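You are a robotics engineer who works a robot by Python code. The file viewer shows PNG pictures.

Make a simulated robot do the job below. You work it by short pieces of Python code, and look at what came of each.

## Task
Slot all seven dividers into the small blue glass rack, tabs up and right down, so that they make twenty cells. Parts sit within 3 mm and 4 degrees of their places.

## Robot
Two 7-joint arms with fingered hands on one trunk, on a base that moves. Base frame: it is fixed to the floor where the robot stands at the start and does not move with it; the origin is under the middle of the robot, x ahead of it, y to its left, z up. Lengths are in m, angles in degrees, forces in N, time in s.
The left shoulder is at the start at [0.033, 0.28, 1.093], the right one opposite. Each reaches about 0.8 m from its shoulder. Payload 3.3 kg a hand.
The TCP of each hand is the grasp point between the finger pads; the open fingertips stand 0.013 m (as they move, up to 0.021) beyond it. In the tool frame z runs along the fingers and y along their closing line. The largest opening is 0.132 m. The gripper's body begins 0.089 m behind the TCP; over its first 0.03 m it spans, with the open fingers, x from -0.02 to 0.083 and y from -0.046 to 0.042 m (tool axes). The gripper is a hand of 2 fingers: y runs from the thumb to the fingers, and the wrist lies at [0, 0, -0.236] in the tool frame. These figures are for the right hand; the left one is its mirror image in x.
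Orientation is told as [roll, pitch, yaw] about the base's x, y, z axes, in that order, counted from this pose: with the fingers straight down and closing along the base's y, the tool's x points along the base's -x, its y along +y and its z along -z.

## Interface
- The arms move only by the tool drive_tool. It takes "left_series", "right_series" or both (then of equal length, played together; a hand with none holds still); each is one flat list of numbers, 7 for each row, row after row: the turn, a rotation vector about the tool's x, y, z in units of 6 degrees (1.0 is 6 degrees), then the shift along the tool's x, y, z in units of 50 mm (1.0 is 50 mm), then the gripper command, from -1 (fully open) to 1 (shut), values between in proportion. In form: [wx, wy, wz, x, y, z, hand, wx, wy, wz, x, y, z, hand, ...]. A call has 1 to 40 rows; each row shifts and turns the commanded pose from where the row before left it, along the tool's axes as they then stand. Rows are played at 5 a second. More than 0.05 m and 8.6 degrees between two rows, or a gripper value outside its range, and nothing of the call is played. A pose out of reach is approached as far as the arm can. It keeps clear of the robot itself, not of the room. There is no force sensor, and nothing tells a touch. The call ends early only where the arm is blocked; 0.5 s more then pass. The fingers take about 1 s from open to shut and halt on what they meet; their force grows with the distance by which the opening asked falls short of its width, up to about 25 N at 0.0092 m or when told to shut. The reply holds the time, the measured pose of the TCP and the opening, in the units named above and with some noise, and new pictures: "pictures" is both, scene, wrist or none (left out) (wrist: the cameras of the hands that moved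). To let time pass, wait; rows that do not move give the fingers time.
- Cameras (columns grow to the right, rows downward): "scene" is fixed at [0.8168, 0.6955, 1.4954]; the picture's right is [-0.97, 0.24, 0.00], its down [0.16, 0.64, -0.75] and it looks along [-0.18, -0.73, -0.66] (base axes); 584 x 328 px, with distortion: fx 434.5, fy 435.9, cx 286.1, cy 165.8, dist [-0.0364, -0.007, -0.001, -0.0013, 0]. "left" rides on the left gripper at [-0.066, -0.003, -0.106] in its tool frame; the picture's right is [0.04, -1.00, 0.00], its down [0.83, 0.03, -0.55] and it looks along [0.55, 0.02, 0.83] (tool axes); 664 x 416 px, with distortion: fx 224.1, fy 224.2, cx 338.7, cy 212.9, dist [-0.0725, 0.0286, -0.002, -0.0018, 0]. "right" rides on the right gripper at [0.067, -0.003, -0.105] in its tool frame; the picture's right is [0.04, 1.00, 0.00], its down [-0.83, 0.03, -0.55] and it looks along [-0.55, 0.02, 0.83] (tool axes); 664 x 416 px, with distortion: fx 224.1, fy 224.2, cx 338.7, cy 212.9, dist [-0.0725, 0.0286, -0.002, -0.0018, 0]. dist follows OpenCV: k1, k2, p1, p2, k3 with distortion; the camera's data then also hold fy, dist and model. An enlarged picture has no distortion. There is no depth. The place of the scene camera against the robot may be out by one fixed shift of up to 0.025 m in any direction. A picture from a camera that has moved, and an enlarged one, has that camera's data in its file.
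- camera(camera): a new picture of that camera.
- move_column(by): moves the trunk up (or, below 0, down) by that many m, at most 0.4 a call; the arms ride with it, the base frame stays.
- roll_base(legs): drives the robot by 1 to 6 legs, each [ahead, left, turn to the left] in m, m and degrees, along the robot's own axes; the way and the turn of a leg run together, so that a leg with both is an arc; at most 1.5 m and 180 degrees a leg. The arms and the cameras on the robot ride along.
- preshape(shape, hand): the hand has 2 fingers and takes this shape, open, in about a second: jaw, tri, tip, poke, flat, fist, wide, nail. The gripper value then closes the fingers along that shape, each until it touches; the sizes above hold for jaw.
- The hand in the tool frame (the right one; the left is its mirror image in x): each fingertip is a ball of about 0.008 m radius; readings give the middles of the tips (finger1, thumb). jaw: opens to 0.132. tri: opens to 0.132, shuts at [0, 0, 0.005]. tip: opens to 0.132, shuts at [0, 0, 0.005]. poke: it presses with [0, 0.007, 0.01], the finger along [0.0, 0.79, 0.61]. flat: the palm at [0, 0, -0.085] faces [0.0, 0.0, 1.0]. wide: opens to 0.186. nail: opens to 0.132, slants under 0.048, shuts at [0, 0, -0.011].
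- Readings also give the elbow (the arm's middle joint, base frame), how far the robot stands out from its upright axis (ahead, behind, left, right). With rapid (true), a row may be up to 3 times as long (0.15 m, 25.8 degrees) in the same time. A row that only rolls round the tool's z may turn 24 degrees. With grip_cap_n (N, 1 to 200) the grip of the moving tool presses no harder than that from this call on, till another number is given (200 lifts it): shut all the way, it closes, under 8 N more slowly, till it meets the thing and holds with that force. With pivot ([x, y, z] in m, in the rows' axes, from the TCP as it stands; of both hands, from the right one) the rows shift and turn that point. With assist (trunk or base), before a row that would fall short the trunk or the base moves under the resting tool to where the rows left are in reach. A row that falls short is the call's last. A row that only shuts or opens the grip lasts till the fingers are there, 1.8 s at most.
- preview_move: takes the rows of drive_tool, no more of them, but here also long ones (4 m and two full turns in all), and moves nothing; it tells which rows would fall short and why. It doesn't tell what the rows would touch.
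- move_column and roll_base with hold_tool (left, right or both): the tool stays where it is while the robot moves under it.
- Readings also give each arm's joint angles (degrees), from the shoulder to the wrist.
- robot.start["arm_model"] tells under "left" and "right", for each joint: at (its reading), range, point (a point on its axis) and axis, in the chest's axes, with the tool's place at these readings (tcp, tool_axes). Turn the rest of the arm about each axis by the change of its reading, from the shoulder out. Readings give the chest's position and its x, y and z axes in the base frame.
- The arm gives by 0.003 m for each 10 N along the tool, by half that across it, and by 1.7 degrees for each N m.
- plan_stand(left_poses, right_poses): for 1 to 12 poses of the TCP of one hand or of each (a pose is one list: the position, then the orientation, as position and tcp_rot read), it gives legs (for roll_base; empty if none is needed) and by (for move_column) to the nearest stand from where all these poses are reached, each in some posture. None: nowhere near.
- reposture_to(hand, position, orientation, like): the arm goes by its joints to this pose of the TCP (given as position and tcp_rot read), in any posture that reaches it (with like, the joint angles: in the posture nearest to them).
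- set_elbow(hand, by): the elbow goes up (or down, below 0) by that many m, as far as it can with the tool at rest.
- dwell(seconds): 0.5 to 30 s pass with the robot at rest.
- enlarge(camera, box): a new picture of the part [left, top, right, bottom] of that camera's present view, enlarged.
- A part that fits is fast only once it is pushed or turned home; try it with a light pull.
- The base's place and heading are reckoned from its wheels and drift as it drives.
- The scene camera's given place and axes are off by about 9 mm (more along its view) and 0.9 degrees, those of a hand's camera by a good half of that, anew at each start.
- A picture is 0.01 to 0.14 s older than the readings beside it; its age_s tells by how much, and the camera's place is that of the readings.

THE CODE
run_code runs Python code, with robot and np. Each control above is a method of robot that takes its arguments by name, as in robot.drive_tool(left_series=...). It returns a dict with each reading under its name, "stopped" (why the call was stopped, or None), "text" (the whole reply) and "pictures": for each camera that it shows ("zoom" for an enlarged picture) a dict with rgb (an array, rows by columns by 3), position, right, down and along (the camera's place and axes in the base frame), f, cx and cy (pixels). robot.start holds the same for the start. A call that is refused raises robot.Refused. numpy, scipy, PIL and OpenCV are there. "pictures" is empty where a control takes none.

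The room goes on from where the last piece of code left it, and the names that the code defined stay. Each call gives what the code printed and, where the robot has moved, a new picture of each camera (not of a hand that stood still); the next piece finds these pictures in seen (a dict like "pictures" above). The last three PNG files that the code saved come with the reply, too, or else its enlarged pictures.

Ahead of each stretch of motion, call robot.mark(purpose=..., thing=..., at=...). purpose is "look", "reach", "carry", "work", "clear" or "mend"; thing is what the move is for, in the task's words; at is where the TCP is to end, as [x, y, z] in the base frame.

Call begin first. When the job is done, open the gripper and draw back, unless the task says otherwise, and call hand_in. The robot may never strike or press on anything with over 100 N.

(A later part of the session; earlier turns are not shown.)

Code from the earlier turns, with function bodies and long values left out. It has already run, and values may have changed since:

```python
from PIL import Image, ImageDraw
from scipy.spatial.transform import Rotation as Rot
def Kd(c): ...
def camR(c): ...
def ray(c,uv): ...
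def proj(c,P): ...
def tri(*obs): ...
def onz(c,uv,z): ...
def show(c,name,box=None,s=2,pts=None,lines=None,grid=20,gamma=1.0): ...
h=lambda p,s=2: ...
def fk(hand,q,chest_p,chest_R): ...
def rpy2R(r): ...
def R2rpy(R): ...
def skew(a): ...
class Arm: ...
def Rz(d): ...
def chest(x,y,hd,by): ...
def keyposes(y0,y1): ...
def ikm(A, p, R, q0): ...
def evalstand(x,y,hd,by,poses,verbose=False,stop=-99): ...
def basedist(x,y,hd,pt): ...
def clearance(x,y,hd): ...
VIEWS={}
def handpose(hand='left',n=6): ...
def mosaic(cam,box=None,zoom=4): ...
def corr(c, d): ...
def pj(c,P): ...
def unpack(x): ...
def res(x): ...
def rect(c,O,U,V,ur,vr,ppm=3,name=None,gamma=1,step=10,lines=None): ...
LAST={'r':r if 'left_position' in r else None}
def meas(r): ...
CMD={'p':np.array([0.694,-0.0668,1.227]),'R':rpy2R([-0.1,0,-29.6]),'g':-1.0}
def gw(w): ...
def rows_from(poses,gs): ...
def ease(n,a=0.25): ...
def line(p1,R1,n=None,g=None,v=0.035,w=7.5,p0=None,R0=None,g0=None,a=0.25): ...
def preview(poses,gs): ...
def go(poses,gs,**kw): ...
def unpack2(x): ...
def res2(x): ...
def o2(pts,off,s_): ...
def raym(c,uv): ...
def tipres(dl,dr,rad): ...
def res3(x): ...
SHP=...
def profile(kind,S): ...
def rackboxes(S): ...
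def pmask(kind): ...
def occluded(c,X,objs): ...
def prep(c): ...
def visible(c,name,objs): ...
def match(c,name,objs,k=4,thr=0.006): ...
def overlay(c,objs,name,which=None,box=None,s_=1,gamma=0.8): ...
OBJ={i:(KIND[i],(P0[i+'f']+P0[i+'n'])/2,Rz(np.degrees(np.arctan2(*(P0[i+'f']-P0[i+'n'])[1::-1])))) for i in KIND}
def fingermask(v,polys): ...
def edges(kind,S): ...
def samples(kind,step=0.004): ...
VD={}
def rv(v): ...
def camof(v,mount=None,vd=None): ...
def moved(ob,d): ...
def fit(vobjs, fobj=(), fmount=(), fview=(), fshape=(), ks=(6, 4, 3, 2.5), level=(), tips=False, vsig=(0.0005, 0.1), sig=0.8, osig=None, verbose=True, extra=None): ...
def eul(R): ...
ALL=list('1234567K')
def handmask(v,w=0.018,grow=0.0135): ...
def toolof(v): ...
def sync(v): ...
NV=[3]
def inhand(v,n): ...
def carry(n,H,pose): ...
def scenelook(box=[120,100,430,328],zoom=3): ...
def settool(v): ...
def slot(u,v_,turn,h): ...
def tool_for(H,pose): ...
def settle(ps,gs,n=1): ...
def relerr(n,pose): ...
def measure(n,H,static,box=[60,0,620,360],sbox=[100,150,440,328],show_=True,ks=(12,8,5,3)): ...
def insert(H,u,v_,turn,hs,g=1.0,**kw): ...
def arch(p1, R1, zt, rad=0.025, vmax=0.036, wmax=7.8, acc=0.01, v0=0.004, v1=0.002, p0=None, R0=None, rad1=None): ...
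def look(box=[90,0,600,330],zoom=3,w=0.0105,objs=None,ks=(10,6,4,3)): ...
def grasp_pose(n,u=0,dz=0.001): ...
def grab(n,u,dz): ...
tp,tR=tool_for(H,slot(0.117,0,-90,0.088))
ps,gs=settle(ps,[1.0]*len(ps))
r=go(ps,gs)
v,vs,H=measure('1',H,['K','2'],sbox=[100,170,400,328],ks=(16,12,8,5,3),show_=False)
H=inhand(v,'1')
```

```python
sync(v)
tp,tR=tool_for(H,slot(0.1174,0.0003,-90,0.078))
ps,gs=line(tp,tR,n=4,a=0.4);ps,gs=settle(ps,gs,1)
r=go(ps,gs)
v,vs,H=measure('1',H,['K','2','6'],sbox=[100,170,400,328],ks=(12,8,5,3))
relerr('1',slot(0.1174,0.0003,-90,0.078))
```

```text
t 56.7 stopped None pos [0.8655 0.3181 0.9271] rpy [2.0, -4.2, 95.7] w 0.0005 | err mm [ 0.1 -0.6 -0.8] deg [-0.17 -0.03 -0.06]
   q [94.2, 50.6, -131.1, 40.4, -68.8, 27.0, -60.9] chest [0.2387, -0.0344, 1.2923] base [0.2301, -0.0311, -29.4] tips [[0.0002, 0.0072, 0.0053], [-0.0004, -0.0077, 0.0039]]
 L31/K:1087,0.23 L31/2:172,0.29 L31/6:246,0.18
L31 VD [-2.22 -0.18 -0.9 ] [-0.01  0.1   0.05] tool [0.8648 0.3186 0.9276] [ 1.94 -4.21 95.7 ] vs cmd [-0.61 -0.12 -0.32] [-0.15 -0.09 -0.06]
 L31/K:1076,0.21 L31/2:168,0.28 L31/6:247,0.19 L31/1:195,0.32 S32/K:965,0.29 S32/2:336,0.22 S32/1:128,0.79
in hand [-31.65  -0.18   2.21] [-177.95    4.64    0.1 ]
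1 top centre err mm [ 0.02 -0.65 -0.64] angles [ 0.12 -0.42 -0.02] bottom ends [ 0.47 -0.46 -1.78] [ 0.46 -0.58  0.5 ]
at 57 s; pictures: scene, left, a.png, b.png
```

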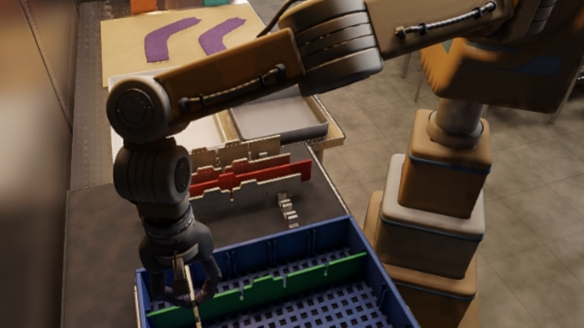

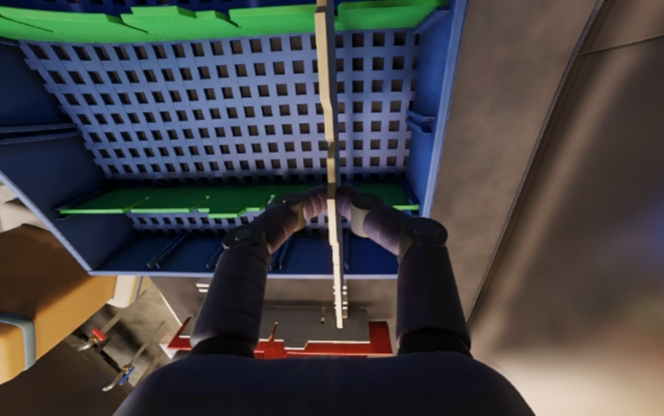

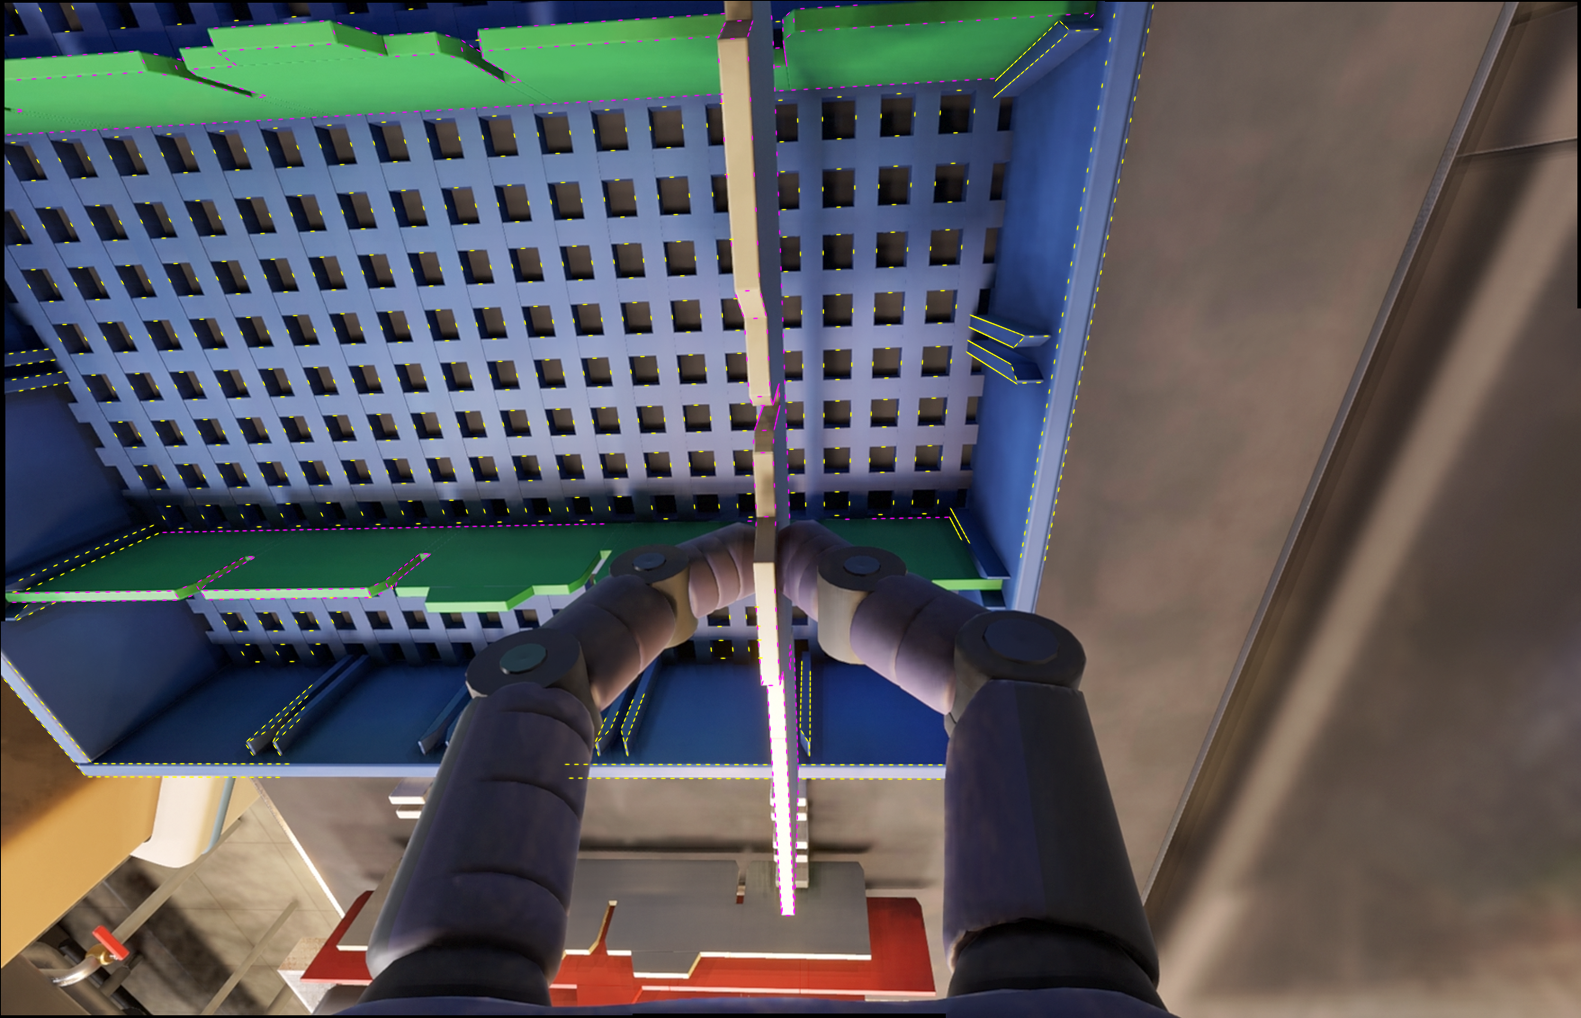

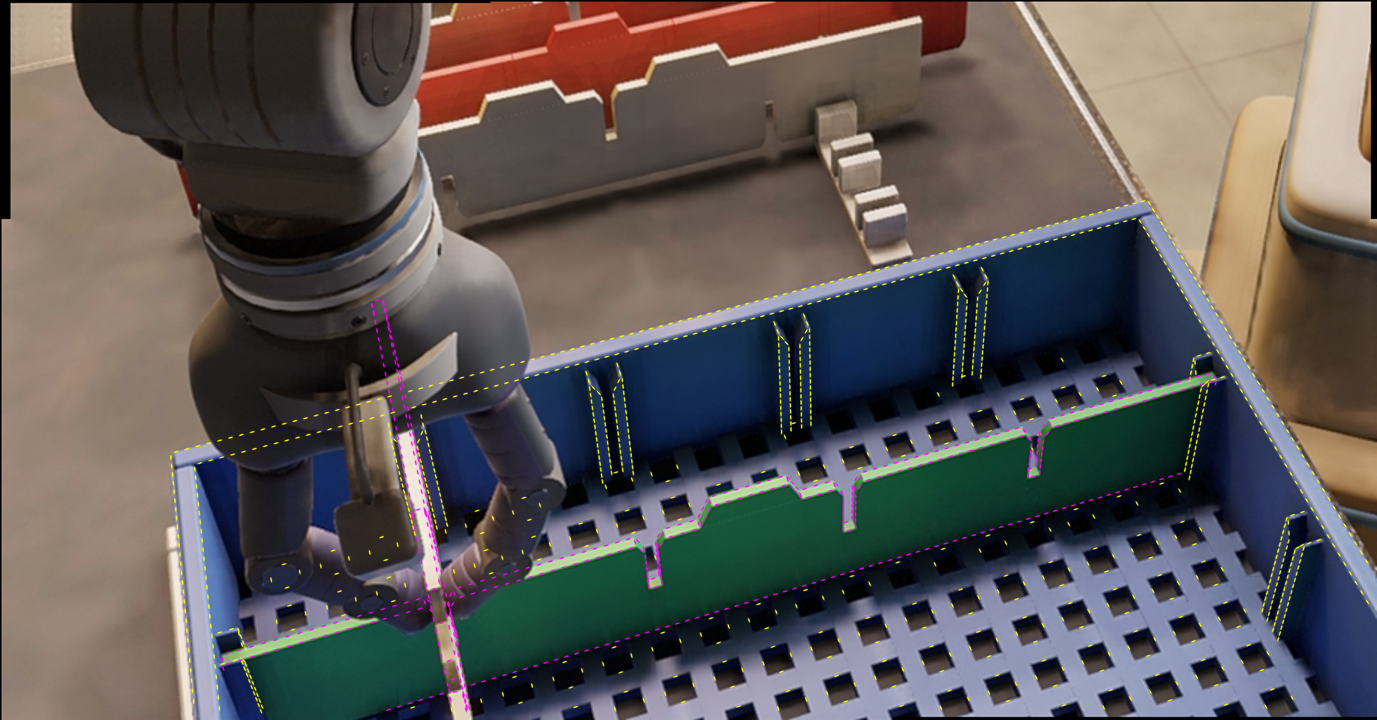

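```python
sync(v)
r=insert(H,0.1174,0.0003,-90,[0.076,0.073,0.069,0.065,0.061,0.057,0.052,0.045,0.038,0.032,0.027,0.023,0.021])
v,vs,H=measure('1',H,['K','2','6'],sbox=[100,170,400,328],ks=(12,8,5,3))
relerr('1',slot(0.1174,0.0003,-90,0.021))
```

```text
t 59.6 stopped None pos [0.8666 0.318  0.8722] rpy [2.4, -4.7, 95.6] w 0.0005 | err mm [ 1.1 -0.7  1.2] deg [ 0.03  0.35 -0.09]
   q [81.5, 43.6, -135.1, 27.8, -59.0, 36.6, -57.7] chest [0.2386, -0.0346, 1.2923] base [0.23, -0.0311, -29.4] tips [[0.0002, 0.0072, 0.0053], [-0.0004, -0.0077, 0.0039]]
 L33/K:925,0.24 L33/2:144,0.39 L33/6:78,0.25
L33 VD [-2.33 -1.14 -1.23] [ 0.09 -0.05  0.12] tool [0.8658 0.3193 0.8712] [ 2.37 -4.81 95.7 ] vs cmd [0.39 0.62 0.19] [0.14 0.33 0.01]
 L33/K:909,0.24 L33/2:137,0.38 L33/6:77,0.27 L33/1:192,0.28 S34/K:969,0.30 S34/2:323,0.25 S34/1:92,0.72
in hand [-31.69  -0.19   2.56] [-178.24    5.44    0.14]
1 top centre err mm [-0.64  0.44 -0.06] angles [-0.61 -0.64 -0.  ] bottom ends [ 0.03 -0.2  -1.77] [ 0.01 -0.21  1.66]
at 60 s; pictures: scene, left, a.png, b.png
```

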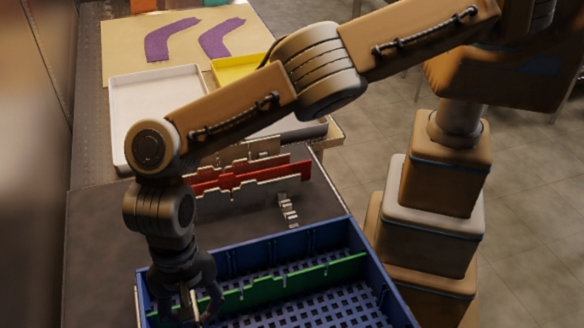

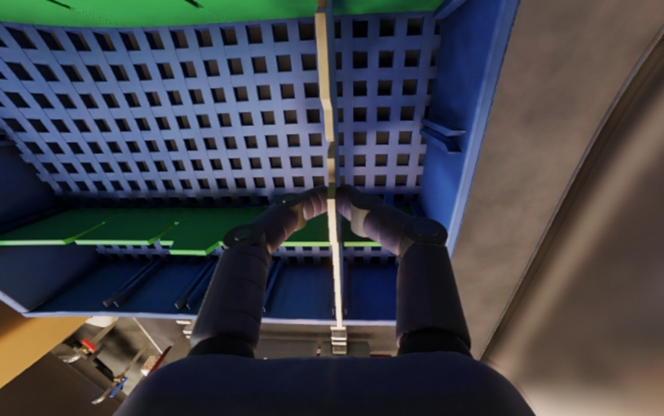

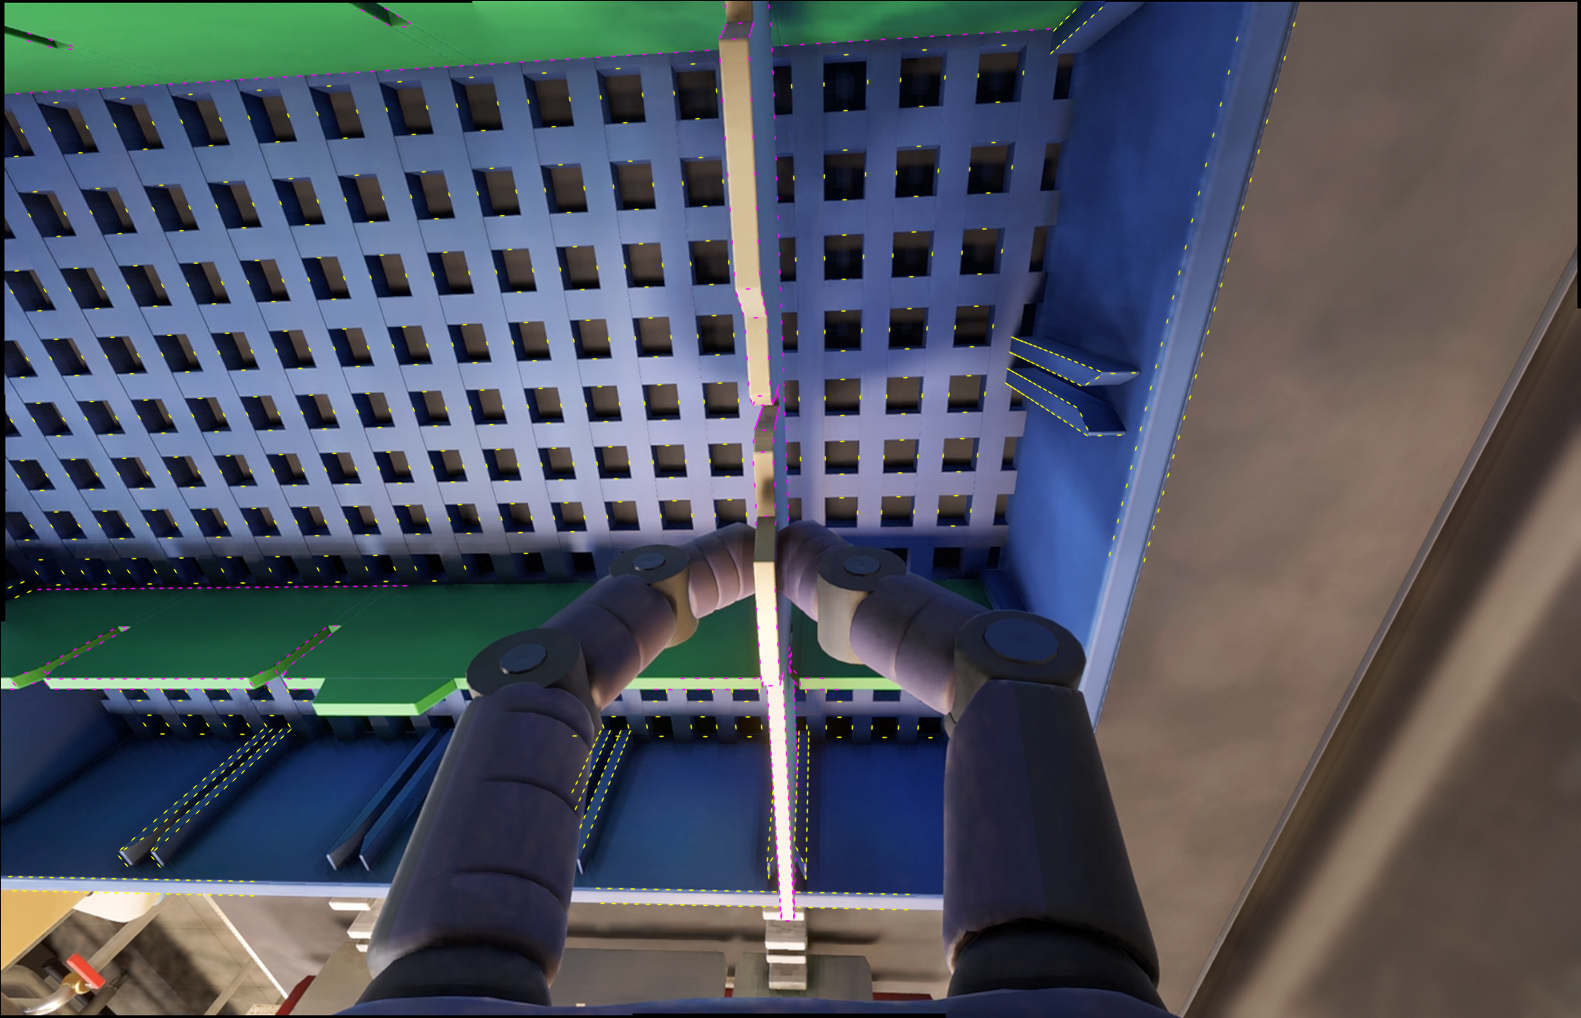

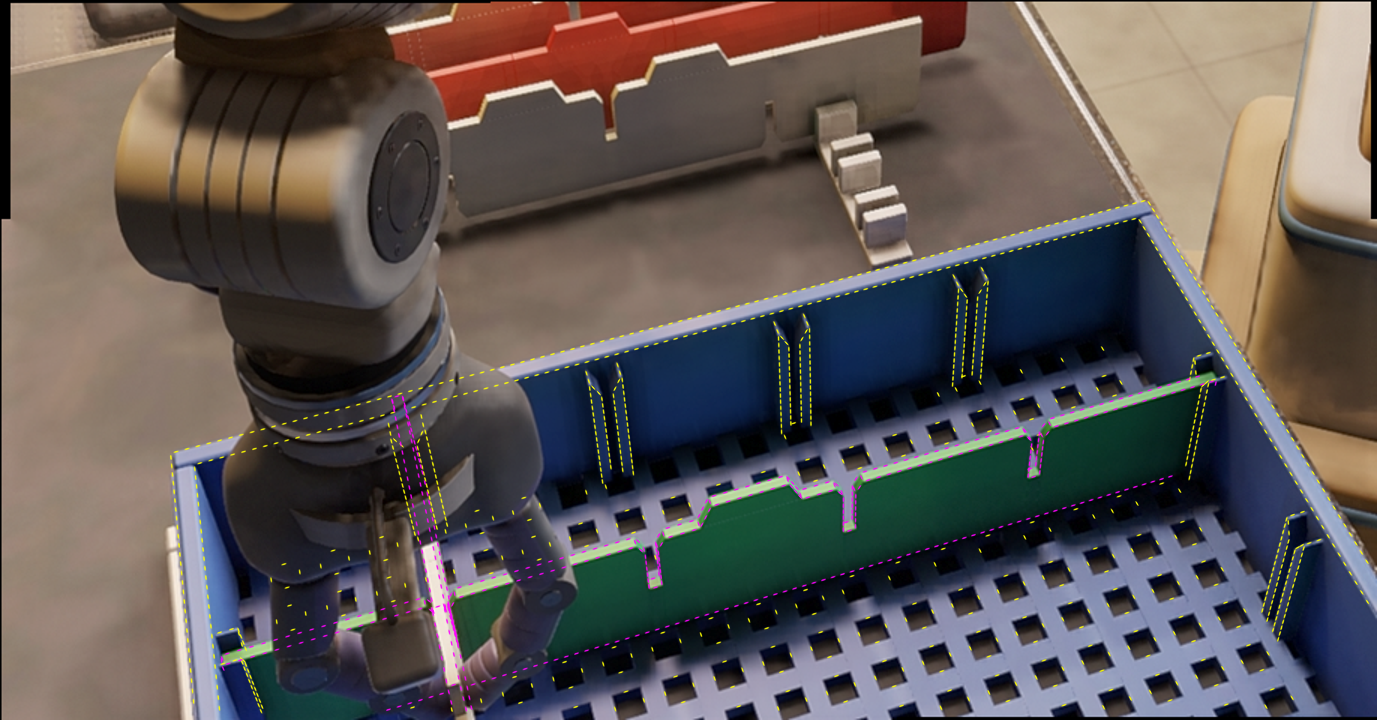

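```python
sync(v)
r=insert(H,0.1174,0.0003,-90,[0.018,0.012,0.006,0.002,0,-0.0008,-0.0008])
v,vs,H=measure('1',H,['K','2','6'],sbox=[100,170,400,328],ks=(12,8,5,3))
relerr('1',slot(0.117,0.0,-90,0.0))
```

```text
t 61.1 stopped None pos [0.8671 0.3165 0.85  ] rpy [1.6, -5.4, 95.8] w 0.0005 | err mm [ 1.6 -2.1  0.9] deg [-0.02 -0.16  0.03]
   q [77.2, 41.5, -135.8, 24.8, -54.9, 37.6, -54.8] chest [0.2379, -0.0346, 1.2927] base [0.2301, -0.0311, -29.4] tips [[0.0002, 0.0072, 0.0053], [-0.0004, -0.0077, 0.0039]]
 L35/K:787,0.32 L35/2:145,0.25 L35/6:53,0.42
L35 VD [-1.37  0.41 -1.38] [ 0.03 -0.02  0.07] tool [0.8658 0.3182 0.8498] [ 1.66 -5.58 95.71] vs cmd [ 0.3  -0.44  0.65] [ 0.14 -0.08 -0.05]
 L35/K:781,0.32 L35/2:143,0.23 L35/6:53,0.41 L35/1:177,0.26 S36/K:982,0.30 S36/2:334,0.24 S36/1:82,1.19
in hand [-31.76  -0.12   2.27] [-178.36    5.62    0.14]
1 top centre err mm [0.13 0.61 0.22] angles [-0.03 -0.05 -0.04] bottom ends [0.18 0.69 0.08] [0.18 0.47 0.36]
at 61 s; pictures: scene, left, a.png, b.png
```

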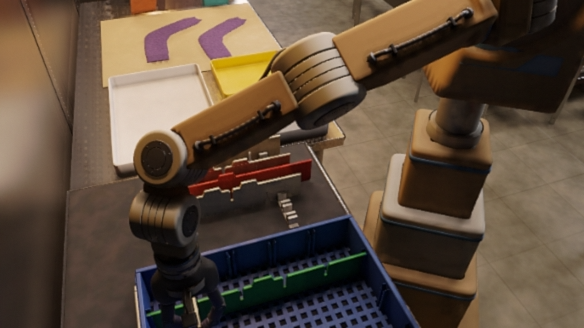

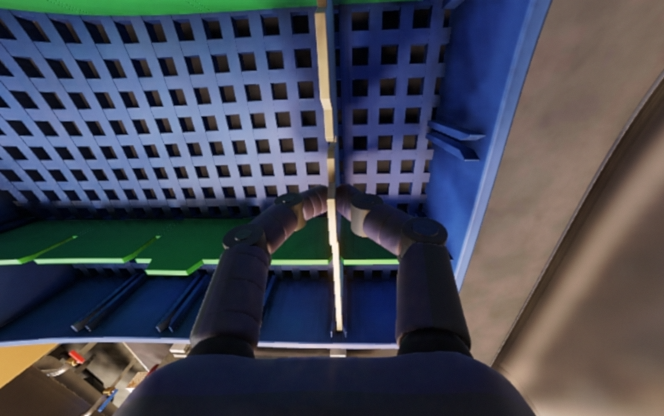

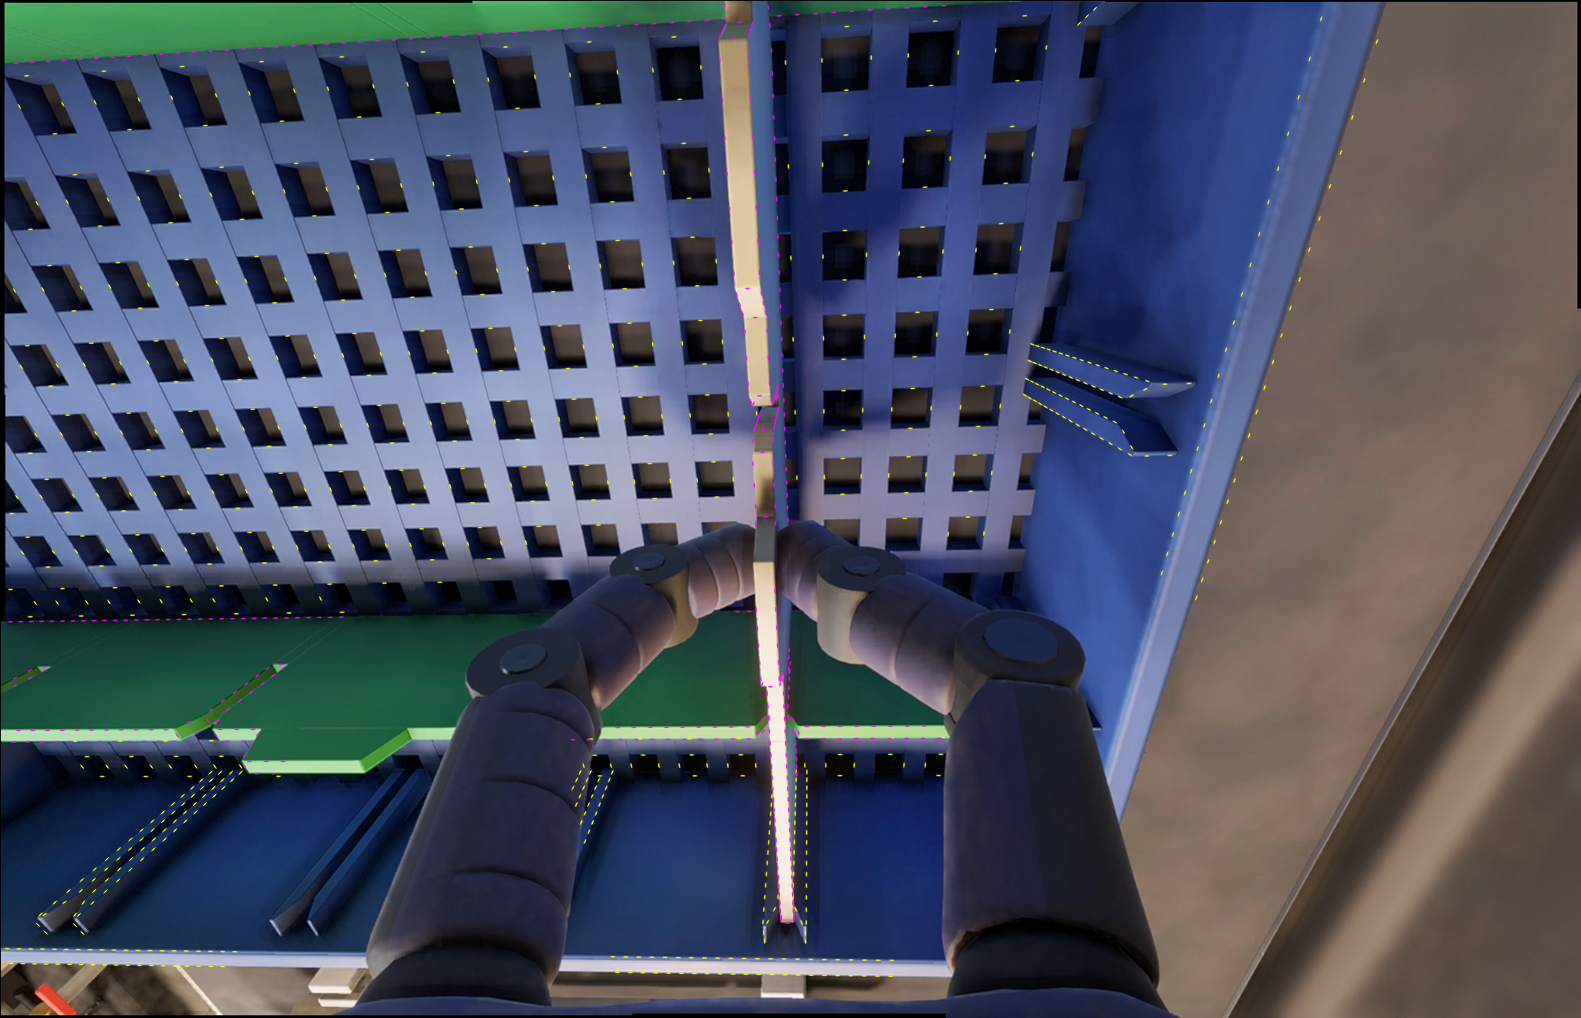

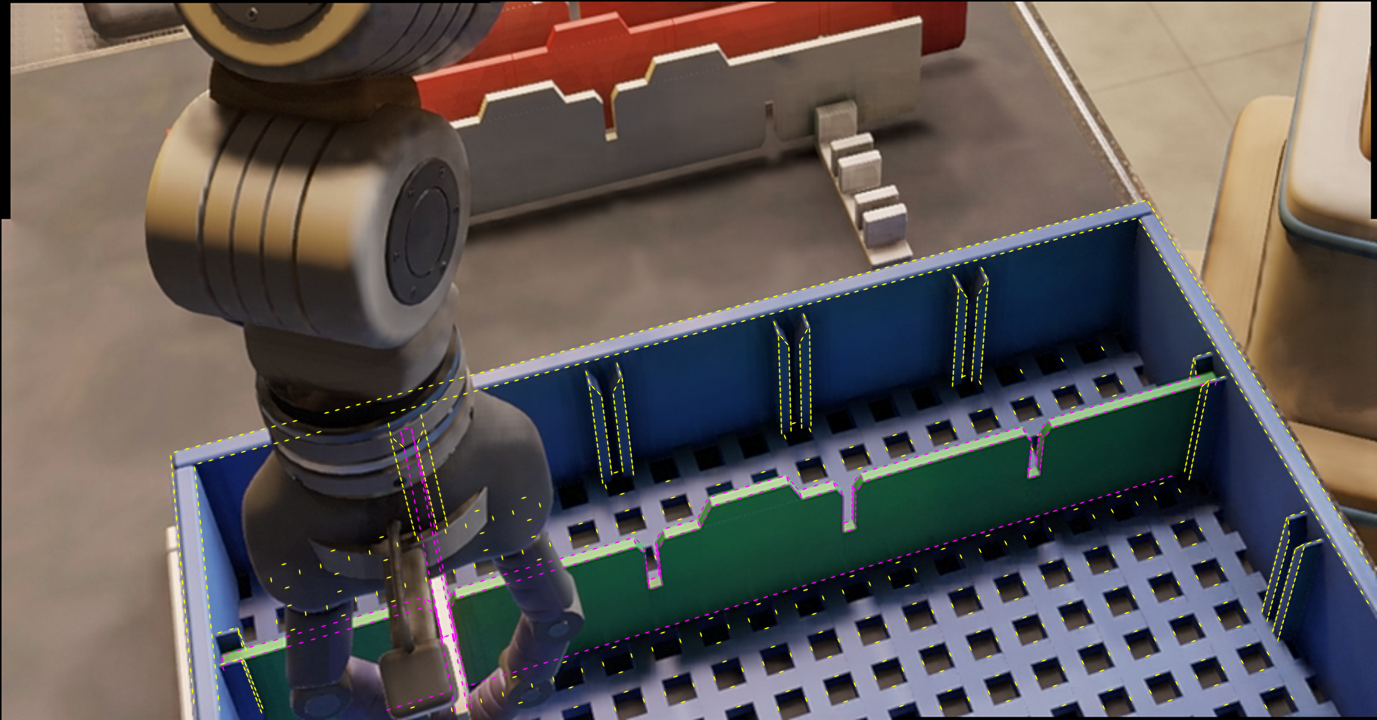

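```python
def release_and_reach(prev,n,u,thing,zt=0.915):
    robot.mark(purpose='clear',thing=prev,at=list(CMD['p']+[0,0,0.05]))
    go([(CMD['p'],CMD['R'])],[gw(0.016)])
    gp,gR=grasp_pose(n,u=u,dz=0.034)
    ps=arch(gp,gR,zt,v1=0.004,wmax=8.2);gs=[gw(0.016)]*len(ps);t_=preview(ps,gs);print(len(ps),t_)
    assert t_.startswith('every row')
    robot.mark(purpose='reach',thing=thing,at=list(gp-[0,0,0.032]))
    return go(ps,gs)
sync(v)
r=release_and_reach('first white short divider','3',0.031,'second white short divider')
v=look(objs=list('3457K21'),w=0.016,box=[60,0,664,330]);vs=scenelook([120,125,430,328])
fit({v:ALL,vs:ALL},fobj=['3','1','2'],fview=[v],ks=(5,3),vsig=(0.003,0.5),level=['3']);print(OBJ['3'][1],eul(OBJ['3'][2]));relerr('1',slot(0.117,0.0,-90,0.0));relerr('2',slot(0,-0.078,0,0))
overlay(camof(v),OBJ,'a.png',s_=0.8);overlay(camof(vs),OBJ,'b.png',s_=1.3)
```

```text
t 62.1 stopped None pos [0.8679 0.3173 0.8481] rpy [1.6, -5.4, 95.8] w 0.0177 | err mm [ 2.1 -0.9 -1.7] deg [-0.17 -0.07  0.08]
   q [77.0, 41.5, -135.6, 24.8, -54.9, 37.4, -54.8] chest [0.2398, -0.0336, 1.2925] base [0.2301, -0.0311, -29.4] tips [[-0.0002, 0.0158, 0.0051], [0.0006, -0.016, 0.0035]]
17 every row is in reach
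left fingertips at the last pose, as now bent (base frame): [[0.81, 0.012, 0.88], [0.807, 0.044, 0.88]]
t 66.5 stopped None pos [0.81   0.0274 0.8866] rpy [0.1, 0.0, -174.1] w 0.0178 | err mm [ 2.  -1.3  1.7] deg [-0.1  -0.01  0.13]
   q [85.9, 29.5, -110.0, 60.7, -68.3, 6.9, 68.9] chest [0.2388, -0.0358, 1.2922] base [0.2301, -0.0311, -29.4] tips [[-0.0002, 0.0158, 0.0051], [0.0006, -0.016, 0.0035]]
 L37/3:228,0.28 L37/4:219,0.47 L37/5:163,0.37 L37/7:152,0.30 L37/K:312,0.61 L37/2:103,0.53 L37/1:94,0.29
L37 VD [ 0.05 -0.82 -1.52] [-0.01  0.04  0.12] tool [0.8092 0.0281 0.8847] [   0.19    0.1  -174.02] vs cmd [ 1.18 -0.65 -0.2 ] [-0.18 -0.12  0.22]
 L37/1:95,0.36 L37/2:103,0.44 L37/3:226,0.24 L37/4:219,0.49 L37/5:163,0.34 L37/7:152,0.29 L37/K:310,0.61 S38/1:97,0.47 S38/2:357,0.21 S38/3:351,0.42 S38/4:248,0.26 S38/5:198,0.39 S38/7:288,0.54 S38/K:1031,0.28
[0.7772 0.0256 0.8512] [0.0249 0.0011 5.7526]
1 top centre err mm [0.06 0.53 0.38] angles [ 0.03 -0.07 -0.01] bottom ends [0.13 0.58 0.2 ] [0.13 0.55 0.57]
2 top centre err mm [0.4 0.4 0.4] angles [ 0.02 -0.04  0.  ] bottom ends [0.45 0.4  0.25] [0.45 0.43 0.55]
at 67 s; pictures: scene, left, a.png, b.png
```

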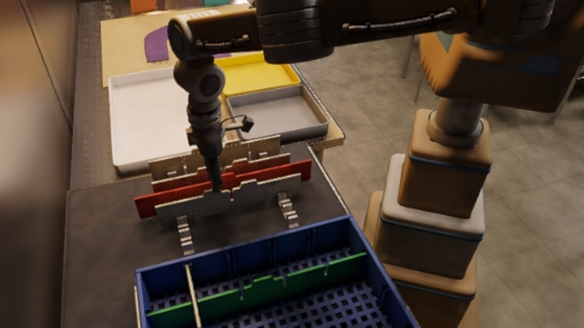

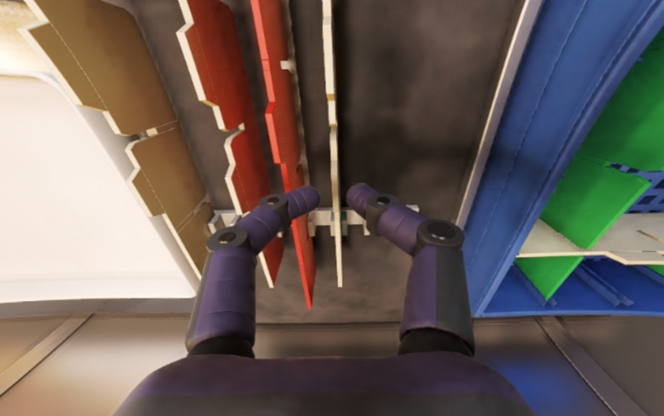

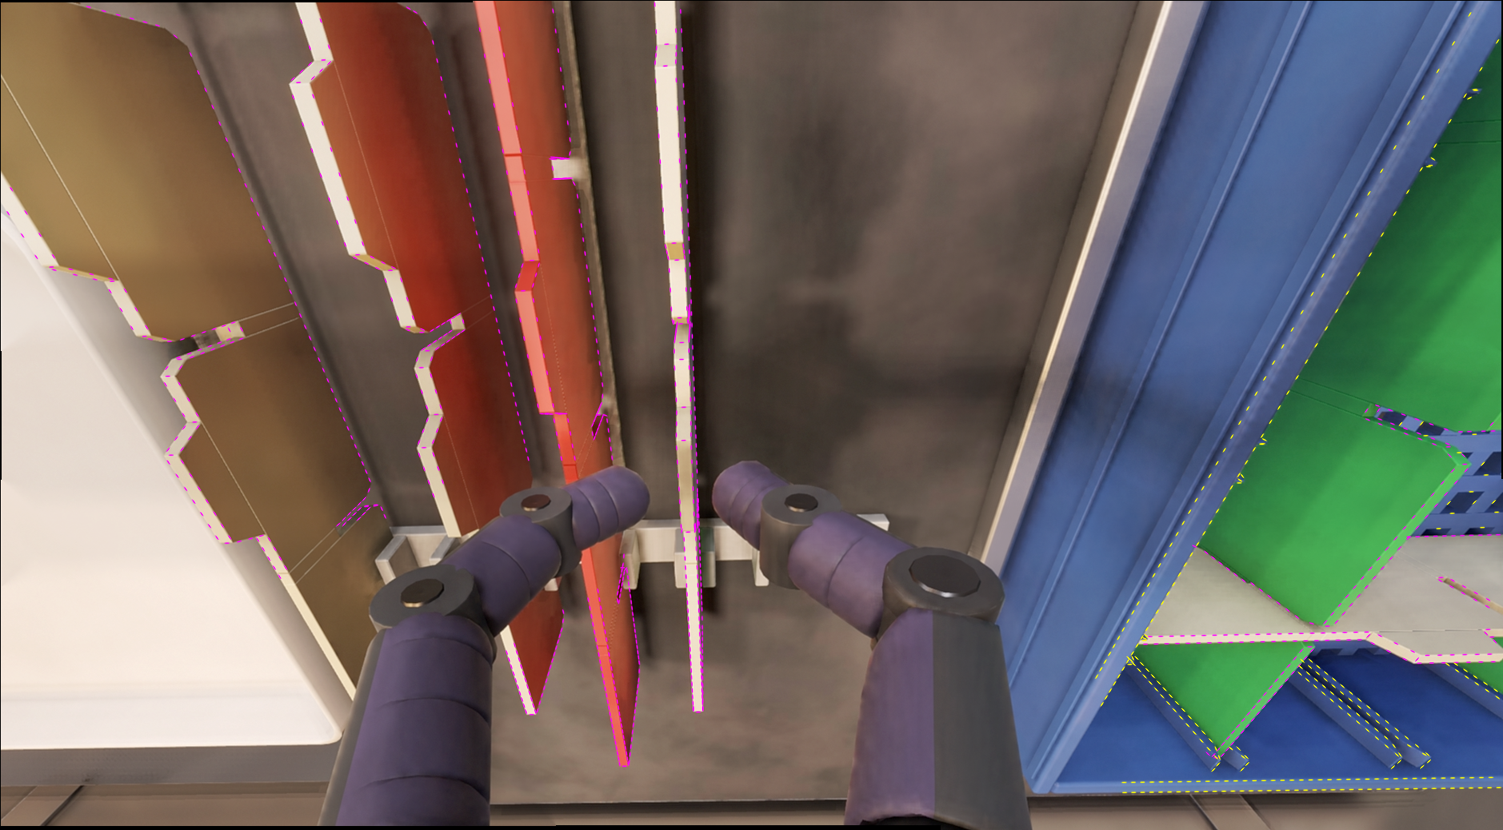

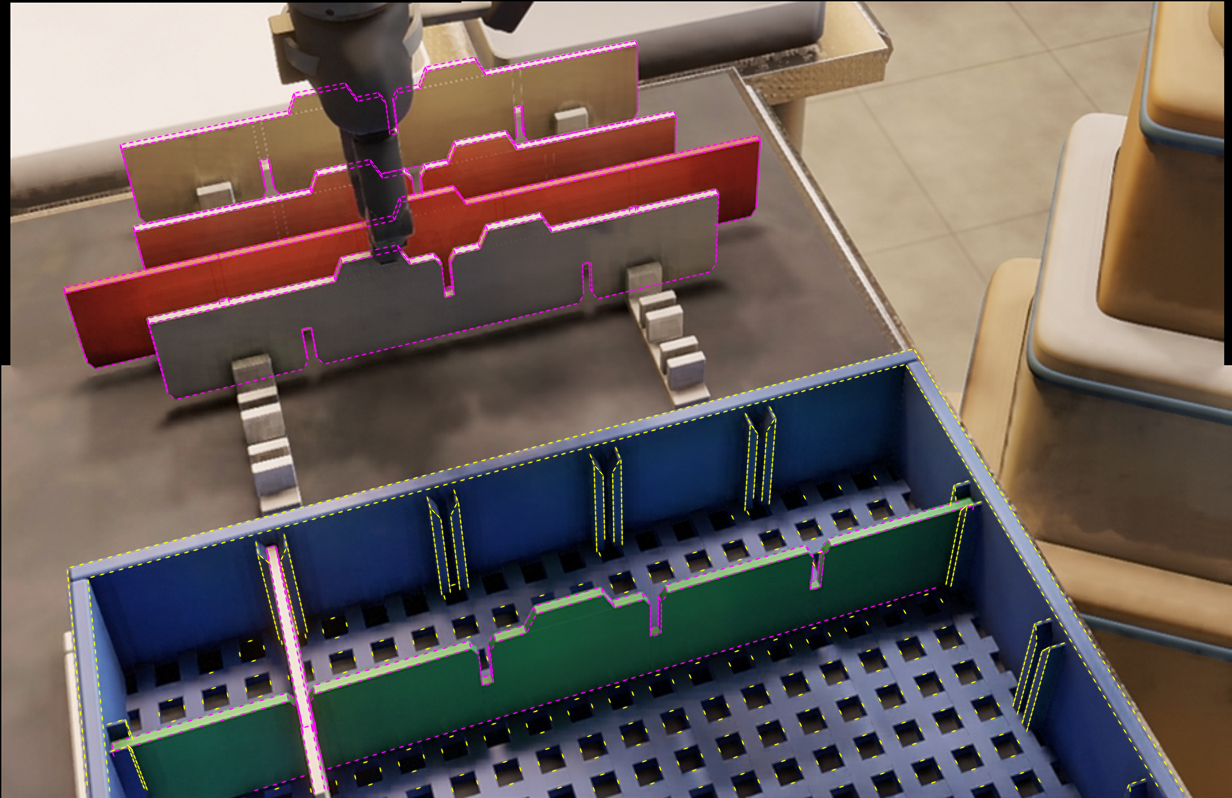

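```python
def pick(n,u,dz,thing,at,lift=[0.002,0.008,0.019,0.034,0.049,0.059,0.063]):
    grab(n,u,dz)
    H=(CMD['R'].T@(OBJ[n][1]-CMD['p']),CMD['R'].T@OBJ[n][2])
    assert LAST['r']['stopped'] is None
    robot.mark(purpose='carry',thing=thing,at=list(at))
    p0=CMD['p'].copy();go([(p0+[0,0,d],CMD['R']) for d in lift],[1.0]*len(lift))
    return H
def droop(H,u,pitch,roll=0):
    g=np.array([u,0,-0.004]);Q=Rot.from_euler('xyz',[roll,-np.sign(u)*pitch,0],degrees=True).as_matrix()
    return H[0]+H[1]@(g-Q@g),H[1]@Q
sync(v)
H=pick('3',0.031,0.0025,'second white short divider',slot(0.039,-0.031,0,0)[0])
H=droop(H,0.031,2.5,1)
v,vs,H=measure('3',H,list('457K21'),sbox=[120,110,400,300],ks=(24,16,12,8,5,3));print(OBJ['3'][1],eul(OBJ['3'][2]))
```

```text
t 69.3 stopped None pos [0.8084 0.0285 0.8546] rpy [0.1, 0.0, -174.1] w 0.0011 | err mm [ 0.3 -0.2  0.9] deg [-0.1  -0.01  0.15]
   q [81.8, 27.6, -110.7, 56.3, -64.7, 6.6, 67.1] chest [0.239, -0.0358, 1.2922] base [0.2301, -0.0311, -29.4] tips [[-0.0004, 0.0067, 0.0051], [0.0003, -0.0066, 0.0042]]
t 71.2 stopped None pos [0.8082 0.0301 0.9162] rpy [0.1, 0.1, -174.1] w 0.0011 | err mm [ 0.1  1.4 -0.5] deg [-0.09 -0.11  0.15]
   q [91.0, 31.4, -110.7, 66.2, -71.1, 8.2, 71.6] chest [0.2396, -0.0351, 1.2914] base [0.2301, -0.0311, -29.4] tips [[-0.0004, 0.0067, 0.0051], [0.0003, -0.0066, 0.0042]]
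 L39/4:207,0.44 L39/5:171,0.28 L39/7:195,0.34 L39/K:345,0.37 L39/2:160,0.25 L39/1:101,0.37
L39 VD [ 0.31  0.01 -0.74] [-0.05  0.03 -0.02] tool [0.808  0.0292 0.9166] [   0.2     0.17 -174.05] vs cmd [-0.09  0.52 -0.06] [-0.18 -0.19  0.19]
 L39/4:207,0.44 L39/5:170,0.29 L39/7:195,0.34 L39/K:346,0.39 L39/2:160,0.24 L39/1:101,0.36 L39/3:165,1.12 S40/4:212,0.29 S40/5:112,0.47 S40/7:300,0.47 S40/K:757,0.28 S40/2:244,0.22 S40/1:60,0.46 S40/3:279,0.27
in hand [-31.14   1.15   7.34] [178.61   2.52  -0.13]
[0.7771 0.0248 0.9092] [-1.5837 -2.6905  6.0848]
at 71 s; pictures: scene, left, a.png, b.png
```

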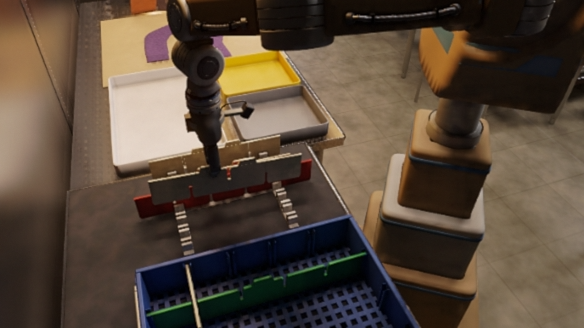

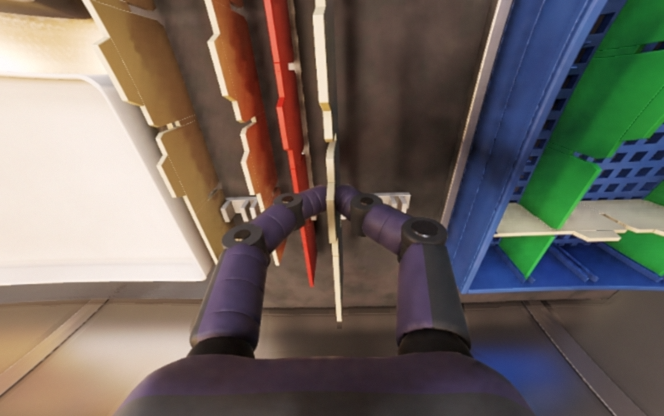

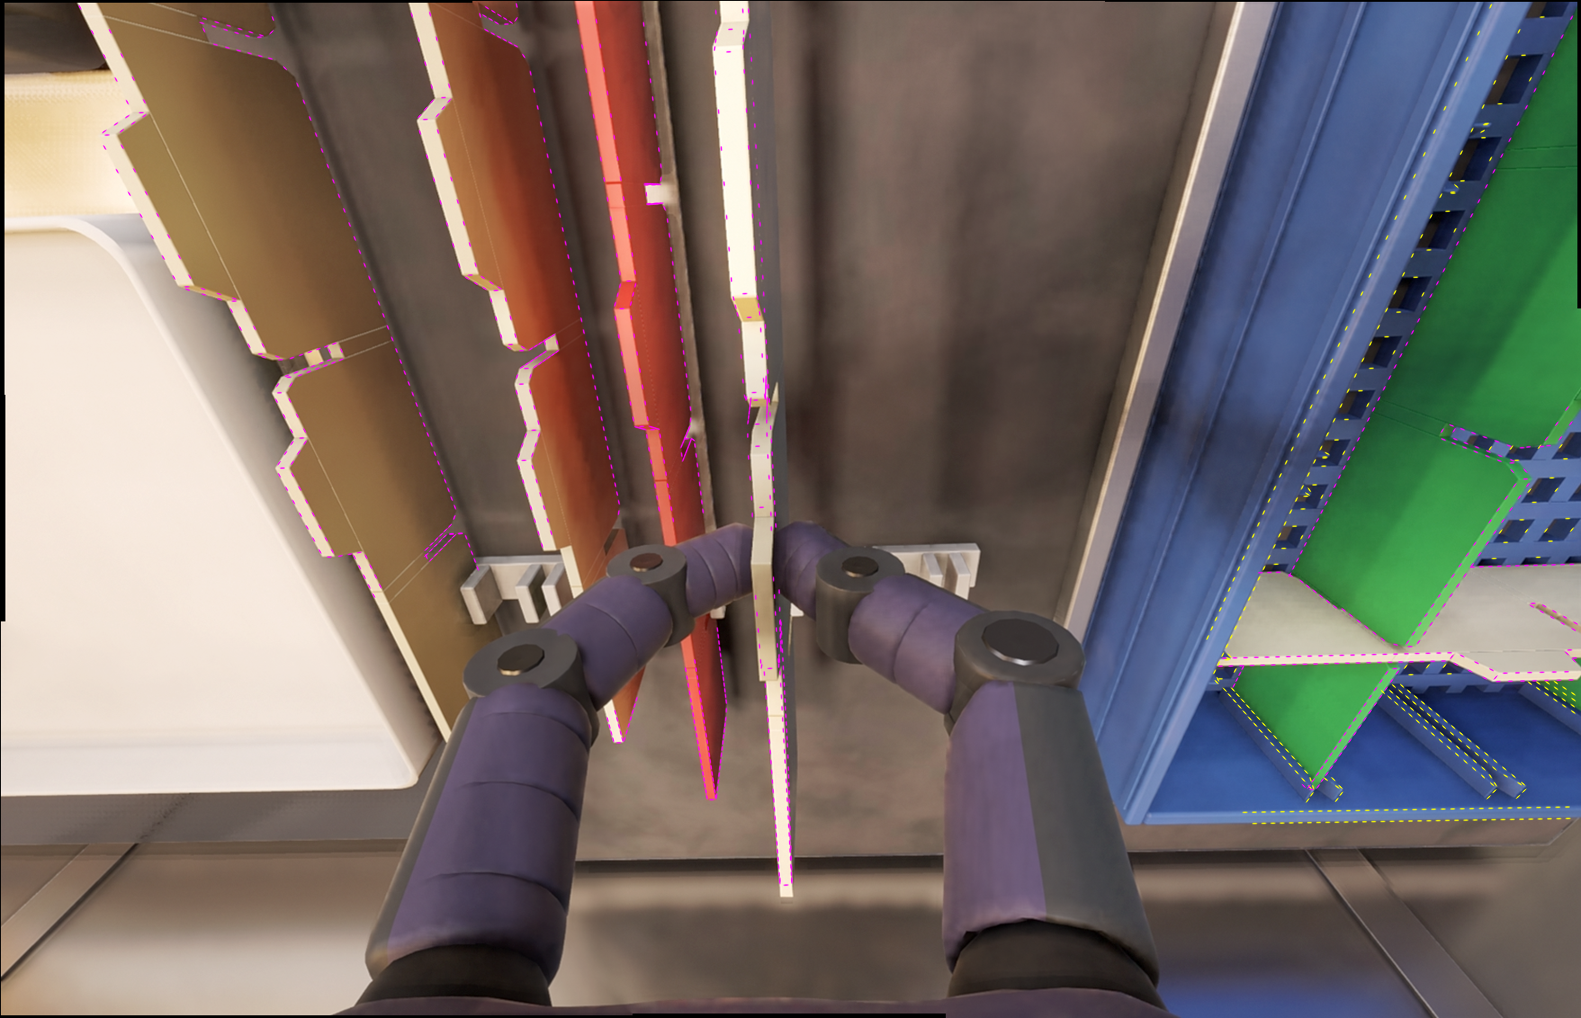

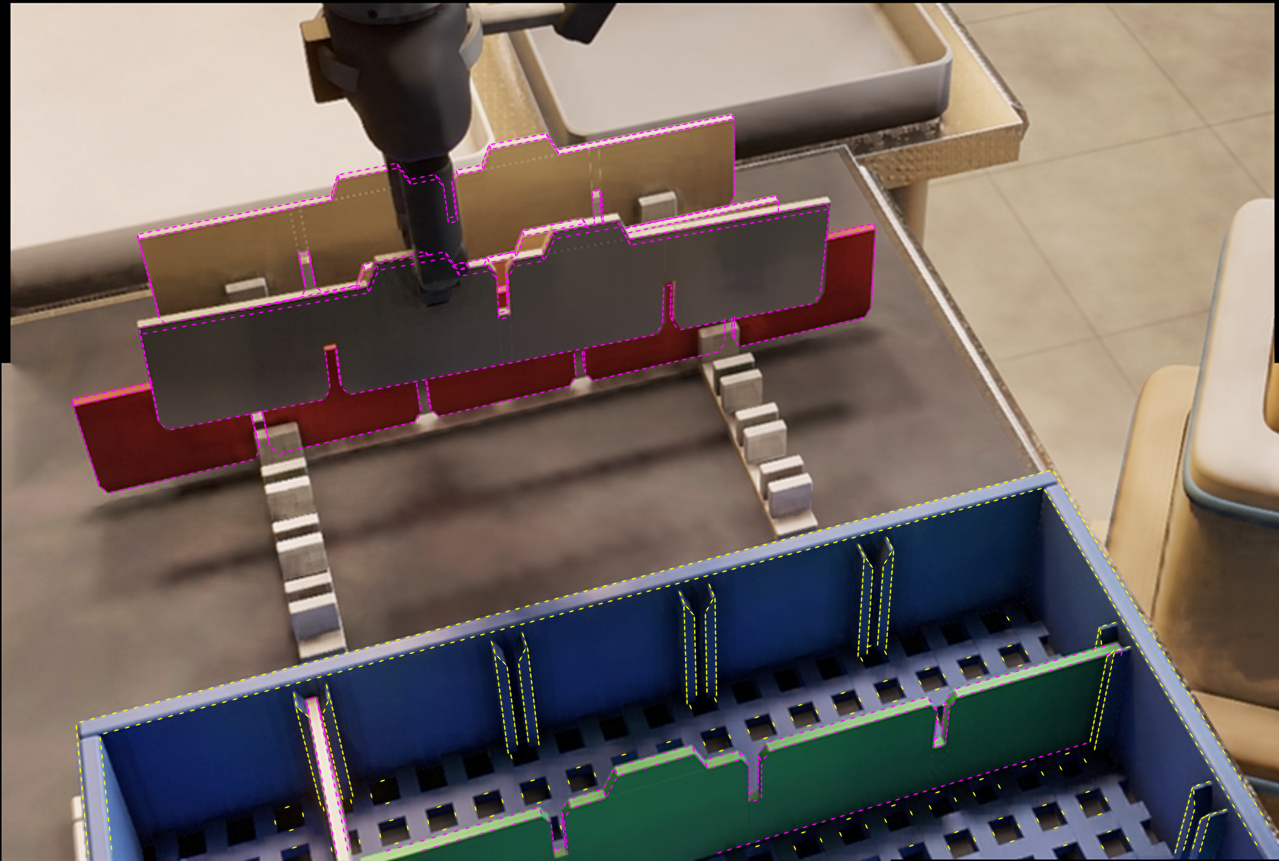

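```python
def score(views,n,names):
    tot=0;cnt=0
    for v_ in views:
        c=camof(v_);objs={k:OBJ[k] for k in names};I0,T0,uv0,n0=visible(c,n,objs);I,T,uv,nn=match(c,n,objs,3)
        kind,p,R=OBJ[n];E=edges(kind,SHP);X=(E[I,0]+(E[I,1]-E[I,0])*T[:,None])@R.T+p
        if len(I0)==0: continue
        rr=((pj(c,X)-uv)*nn).sum(1) if len(I) else np.zeros(0);w=np.exp(-0.5*(rr/0.8)**2)
        cross=np.abs((E[I,1]-E[I,0])[:,1])>0.003
        tot+=(w*(1+3*cross)).sum();cnt+=(1+3*(np.abs((E[I0,1]-E[I0,0])[:,1])>0.003)).sum()
    return tot/cnt
def fitheld(n,H,v,vs,static,u,pitches=(-1.5,0,1.5,3),rolls=(-1,1)):
    best=[]
    for pt in pitches:
        for ro in rolls:
            carry(n,droop(H,u,pt,ro),toolof(v))
            fit({v:[n],vs:[n]},fobj=[n],ks=(7,5,3),verbose=False)
            best.append((score([v,vs],n,[n]),OBJ[n],eul(inhand(v,n)[1]).round(1)))
    best.sort(key=lambda b:-b[0]);print([(round(b[0],2),list(b[2][:2])) for b in best[:5]]);OBJ[n]=best[0][1]
    fit({v:static+[n],vs:static+[n]},fobj=[n],fview=[v],ks=(3,2.5),vsig=(0.003,0.5))
    H2=inhand(v,n);print('in hand',(H2[0]*1000).round(2),eul(H2[1]).round(2));return H2
def measure(n,H,static,u=0.031,box=[60,0,620,360],sbox=[100,150,440,328],show_=True,**kw):
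    NV[0]+=1;v='L%d'%NV[0];VIEWS[v]=mosaic('left',box,3);settool(v);handmask(v,0.0105)
    vs=scenelook(sbox)
    carry(n,H,toolof(v));OBJ['~h']=OBJ[n]
    fit({v:static+['~h']},fview=[v],ks=(8,6,4,3),vsig=(0.003,0.5),verbose=False);p,R=toolof(v);del OBJ['~h']
    print(v,'VD',(VD[v][:3]*1000).round(2),np.degrees(VD[v][3:]).round(2),'tool',p,R2rpy(R).round(2),'vs cmd',((p-CMD['p'])*1000).round(2),np.degrees(Rot.from_matrix(R@CMD['R'].T).as_rotvec()).round(2))
    H2=fitheld(n,H,v,vs,static,u,**kw)
    if show_:
        ob={k:OBJ[k] for k in static+[n]}
        overlay(camof(v),ob,'a.png',s_=0.8);overlay(camof(vs),ob,'b.png',s_=1.3)
    return v,vs,H2
H0=(np.array([-0.031,0,0.0025]),Rot.from_euler('x',180,degrees=True).as_matrix())
H=fitheld('3',droop(H0,0.031,2.5,1),v,vs,list('457K21'),0.031)
overlay(camof(v),OBJ,'a.png',s_=0.8);overlay(camof(vs),OBJ,'b.png',s_=1.3)
```

```text
[(np.float64(0.84), [np.float64(-177.6), np.float64(2.4)]), (np.float64(0.84), [np.float64(-177.6), np.float64(2.4)]), (np.float64(0.84), [np.float64(-177.6), np.float64(2.4)]), (np.float64(0.84), [np.float64(-177.6), np.float64(2.4)]), (np.float64(0.84), [np.float64(-177.6), np.float64(2.4)])]
 L39/4:207,0.43 L39/5:169,0.27 L39/7:195,0.33 L39/K:338,0.36 L39/2:160,0.25 L39/1:101,0.37 L39/3:195,0.22 S40/4:207,0.29 S40/5:73,0.42 S40/7:279,0.46 S40/K:755,0.28 S40/2:243,0.22 S40/1:57,0.46 S40/3:343,0.28
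in hand [-31.07   0.33   2.85] [-177.63    2.39    0.09]
at 71 s; pictures: a.png, b.png
```

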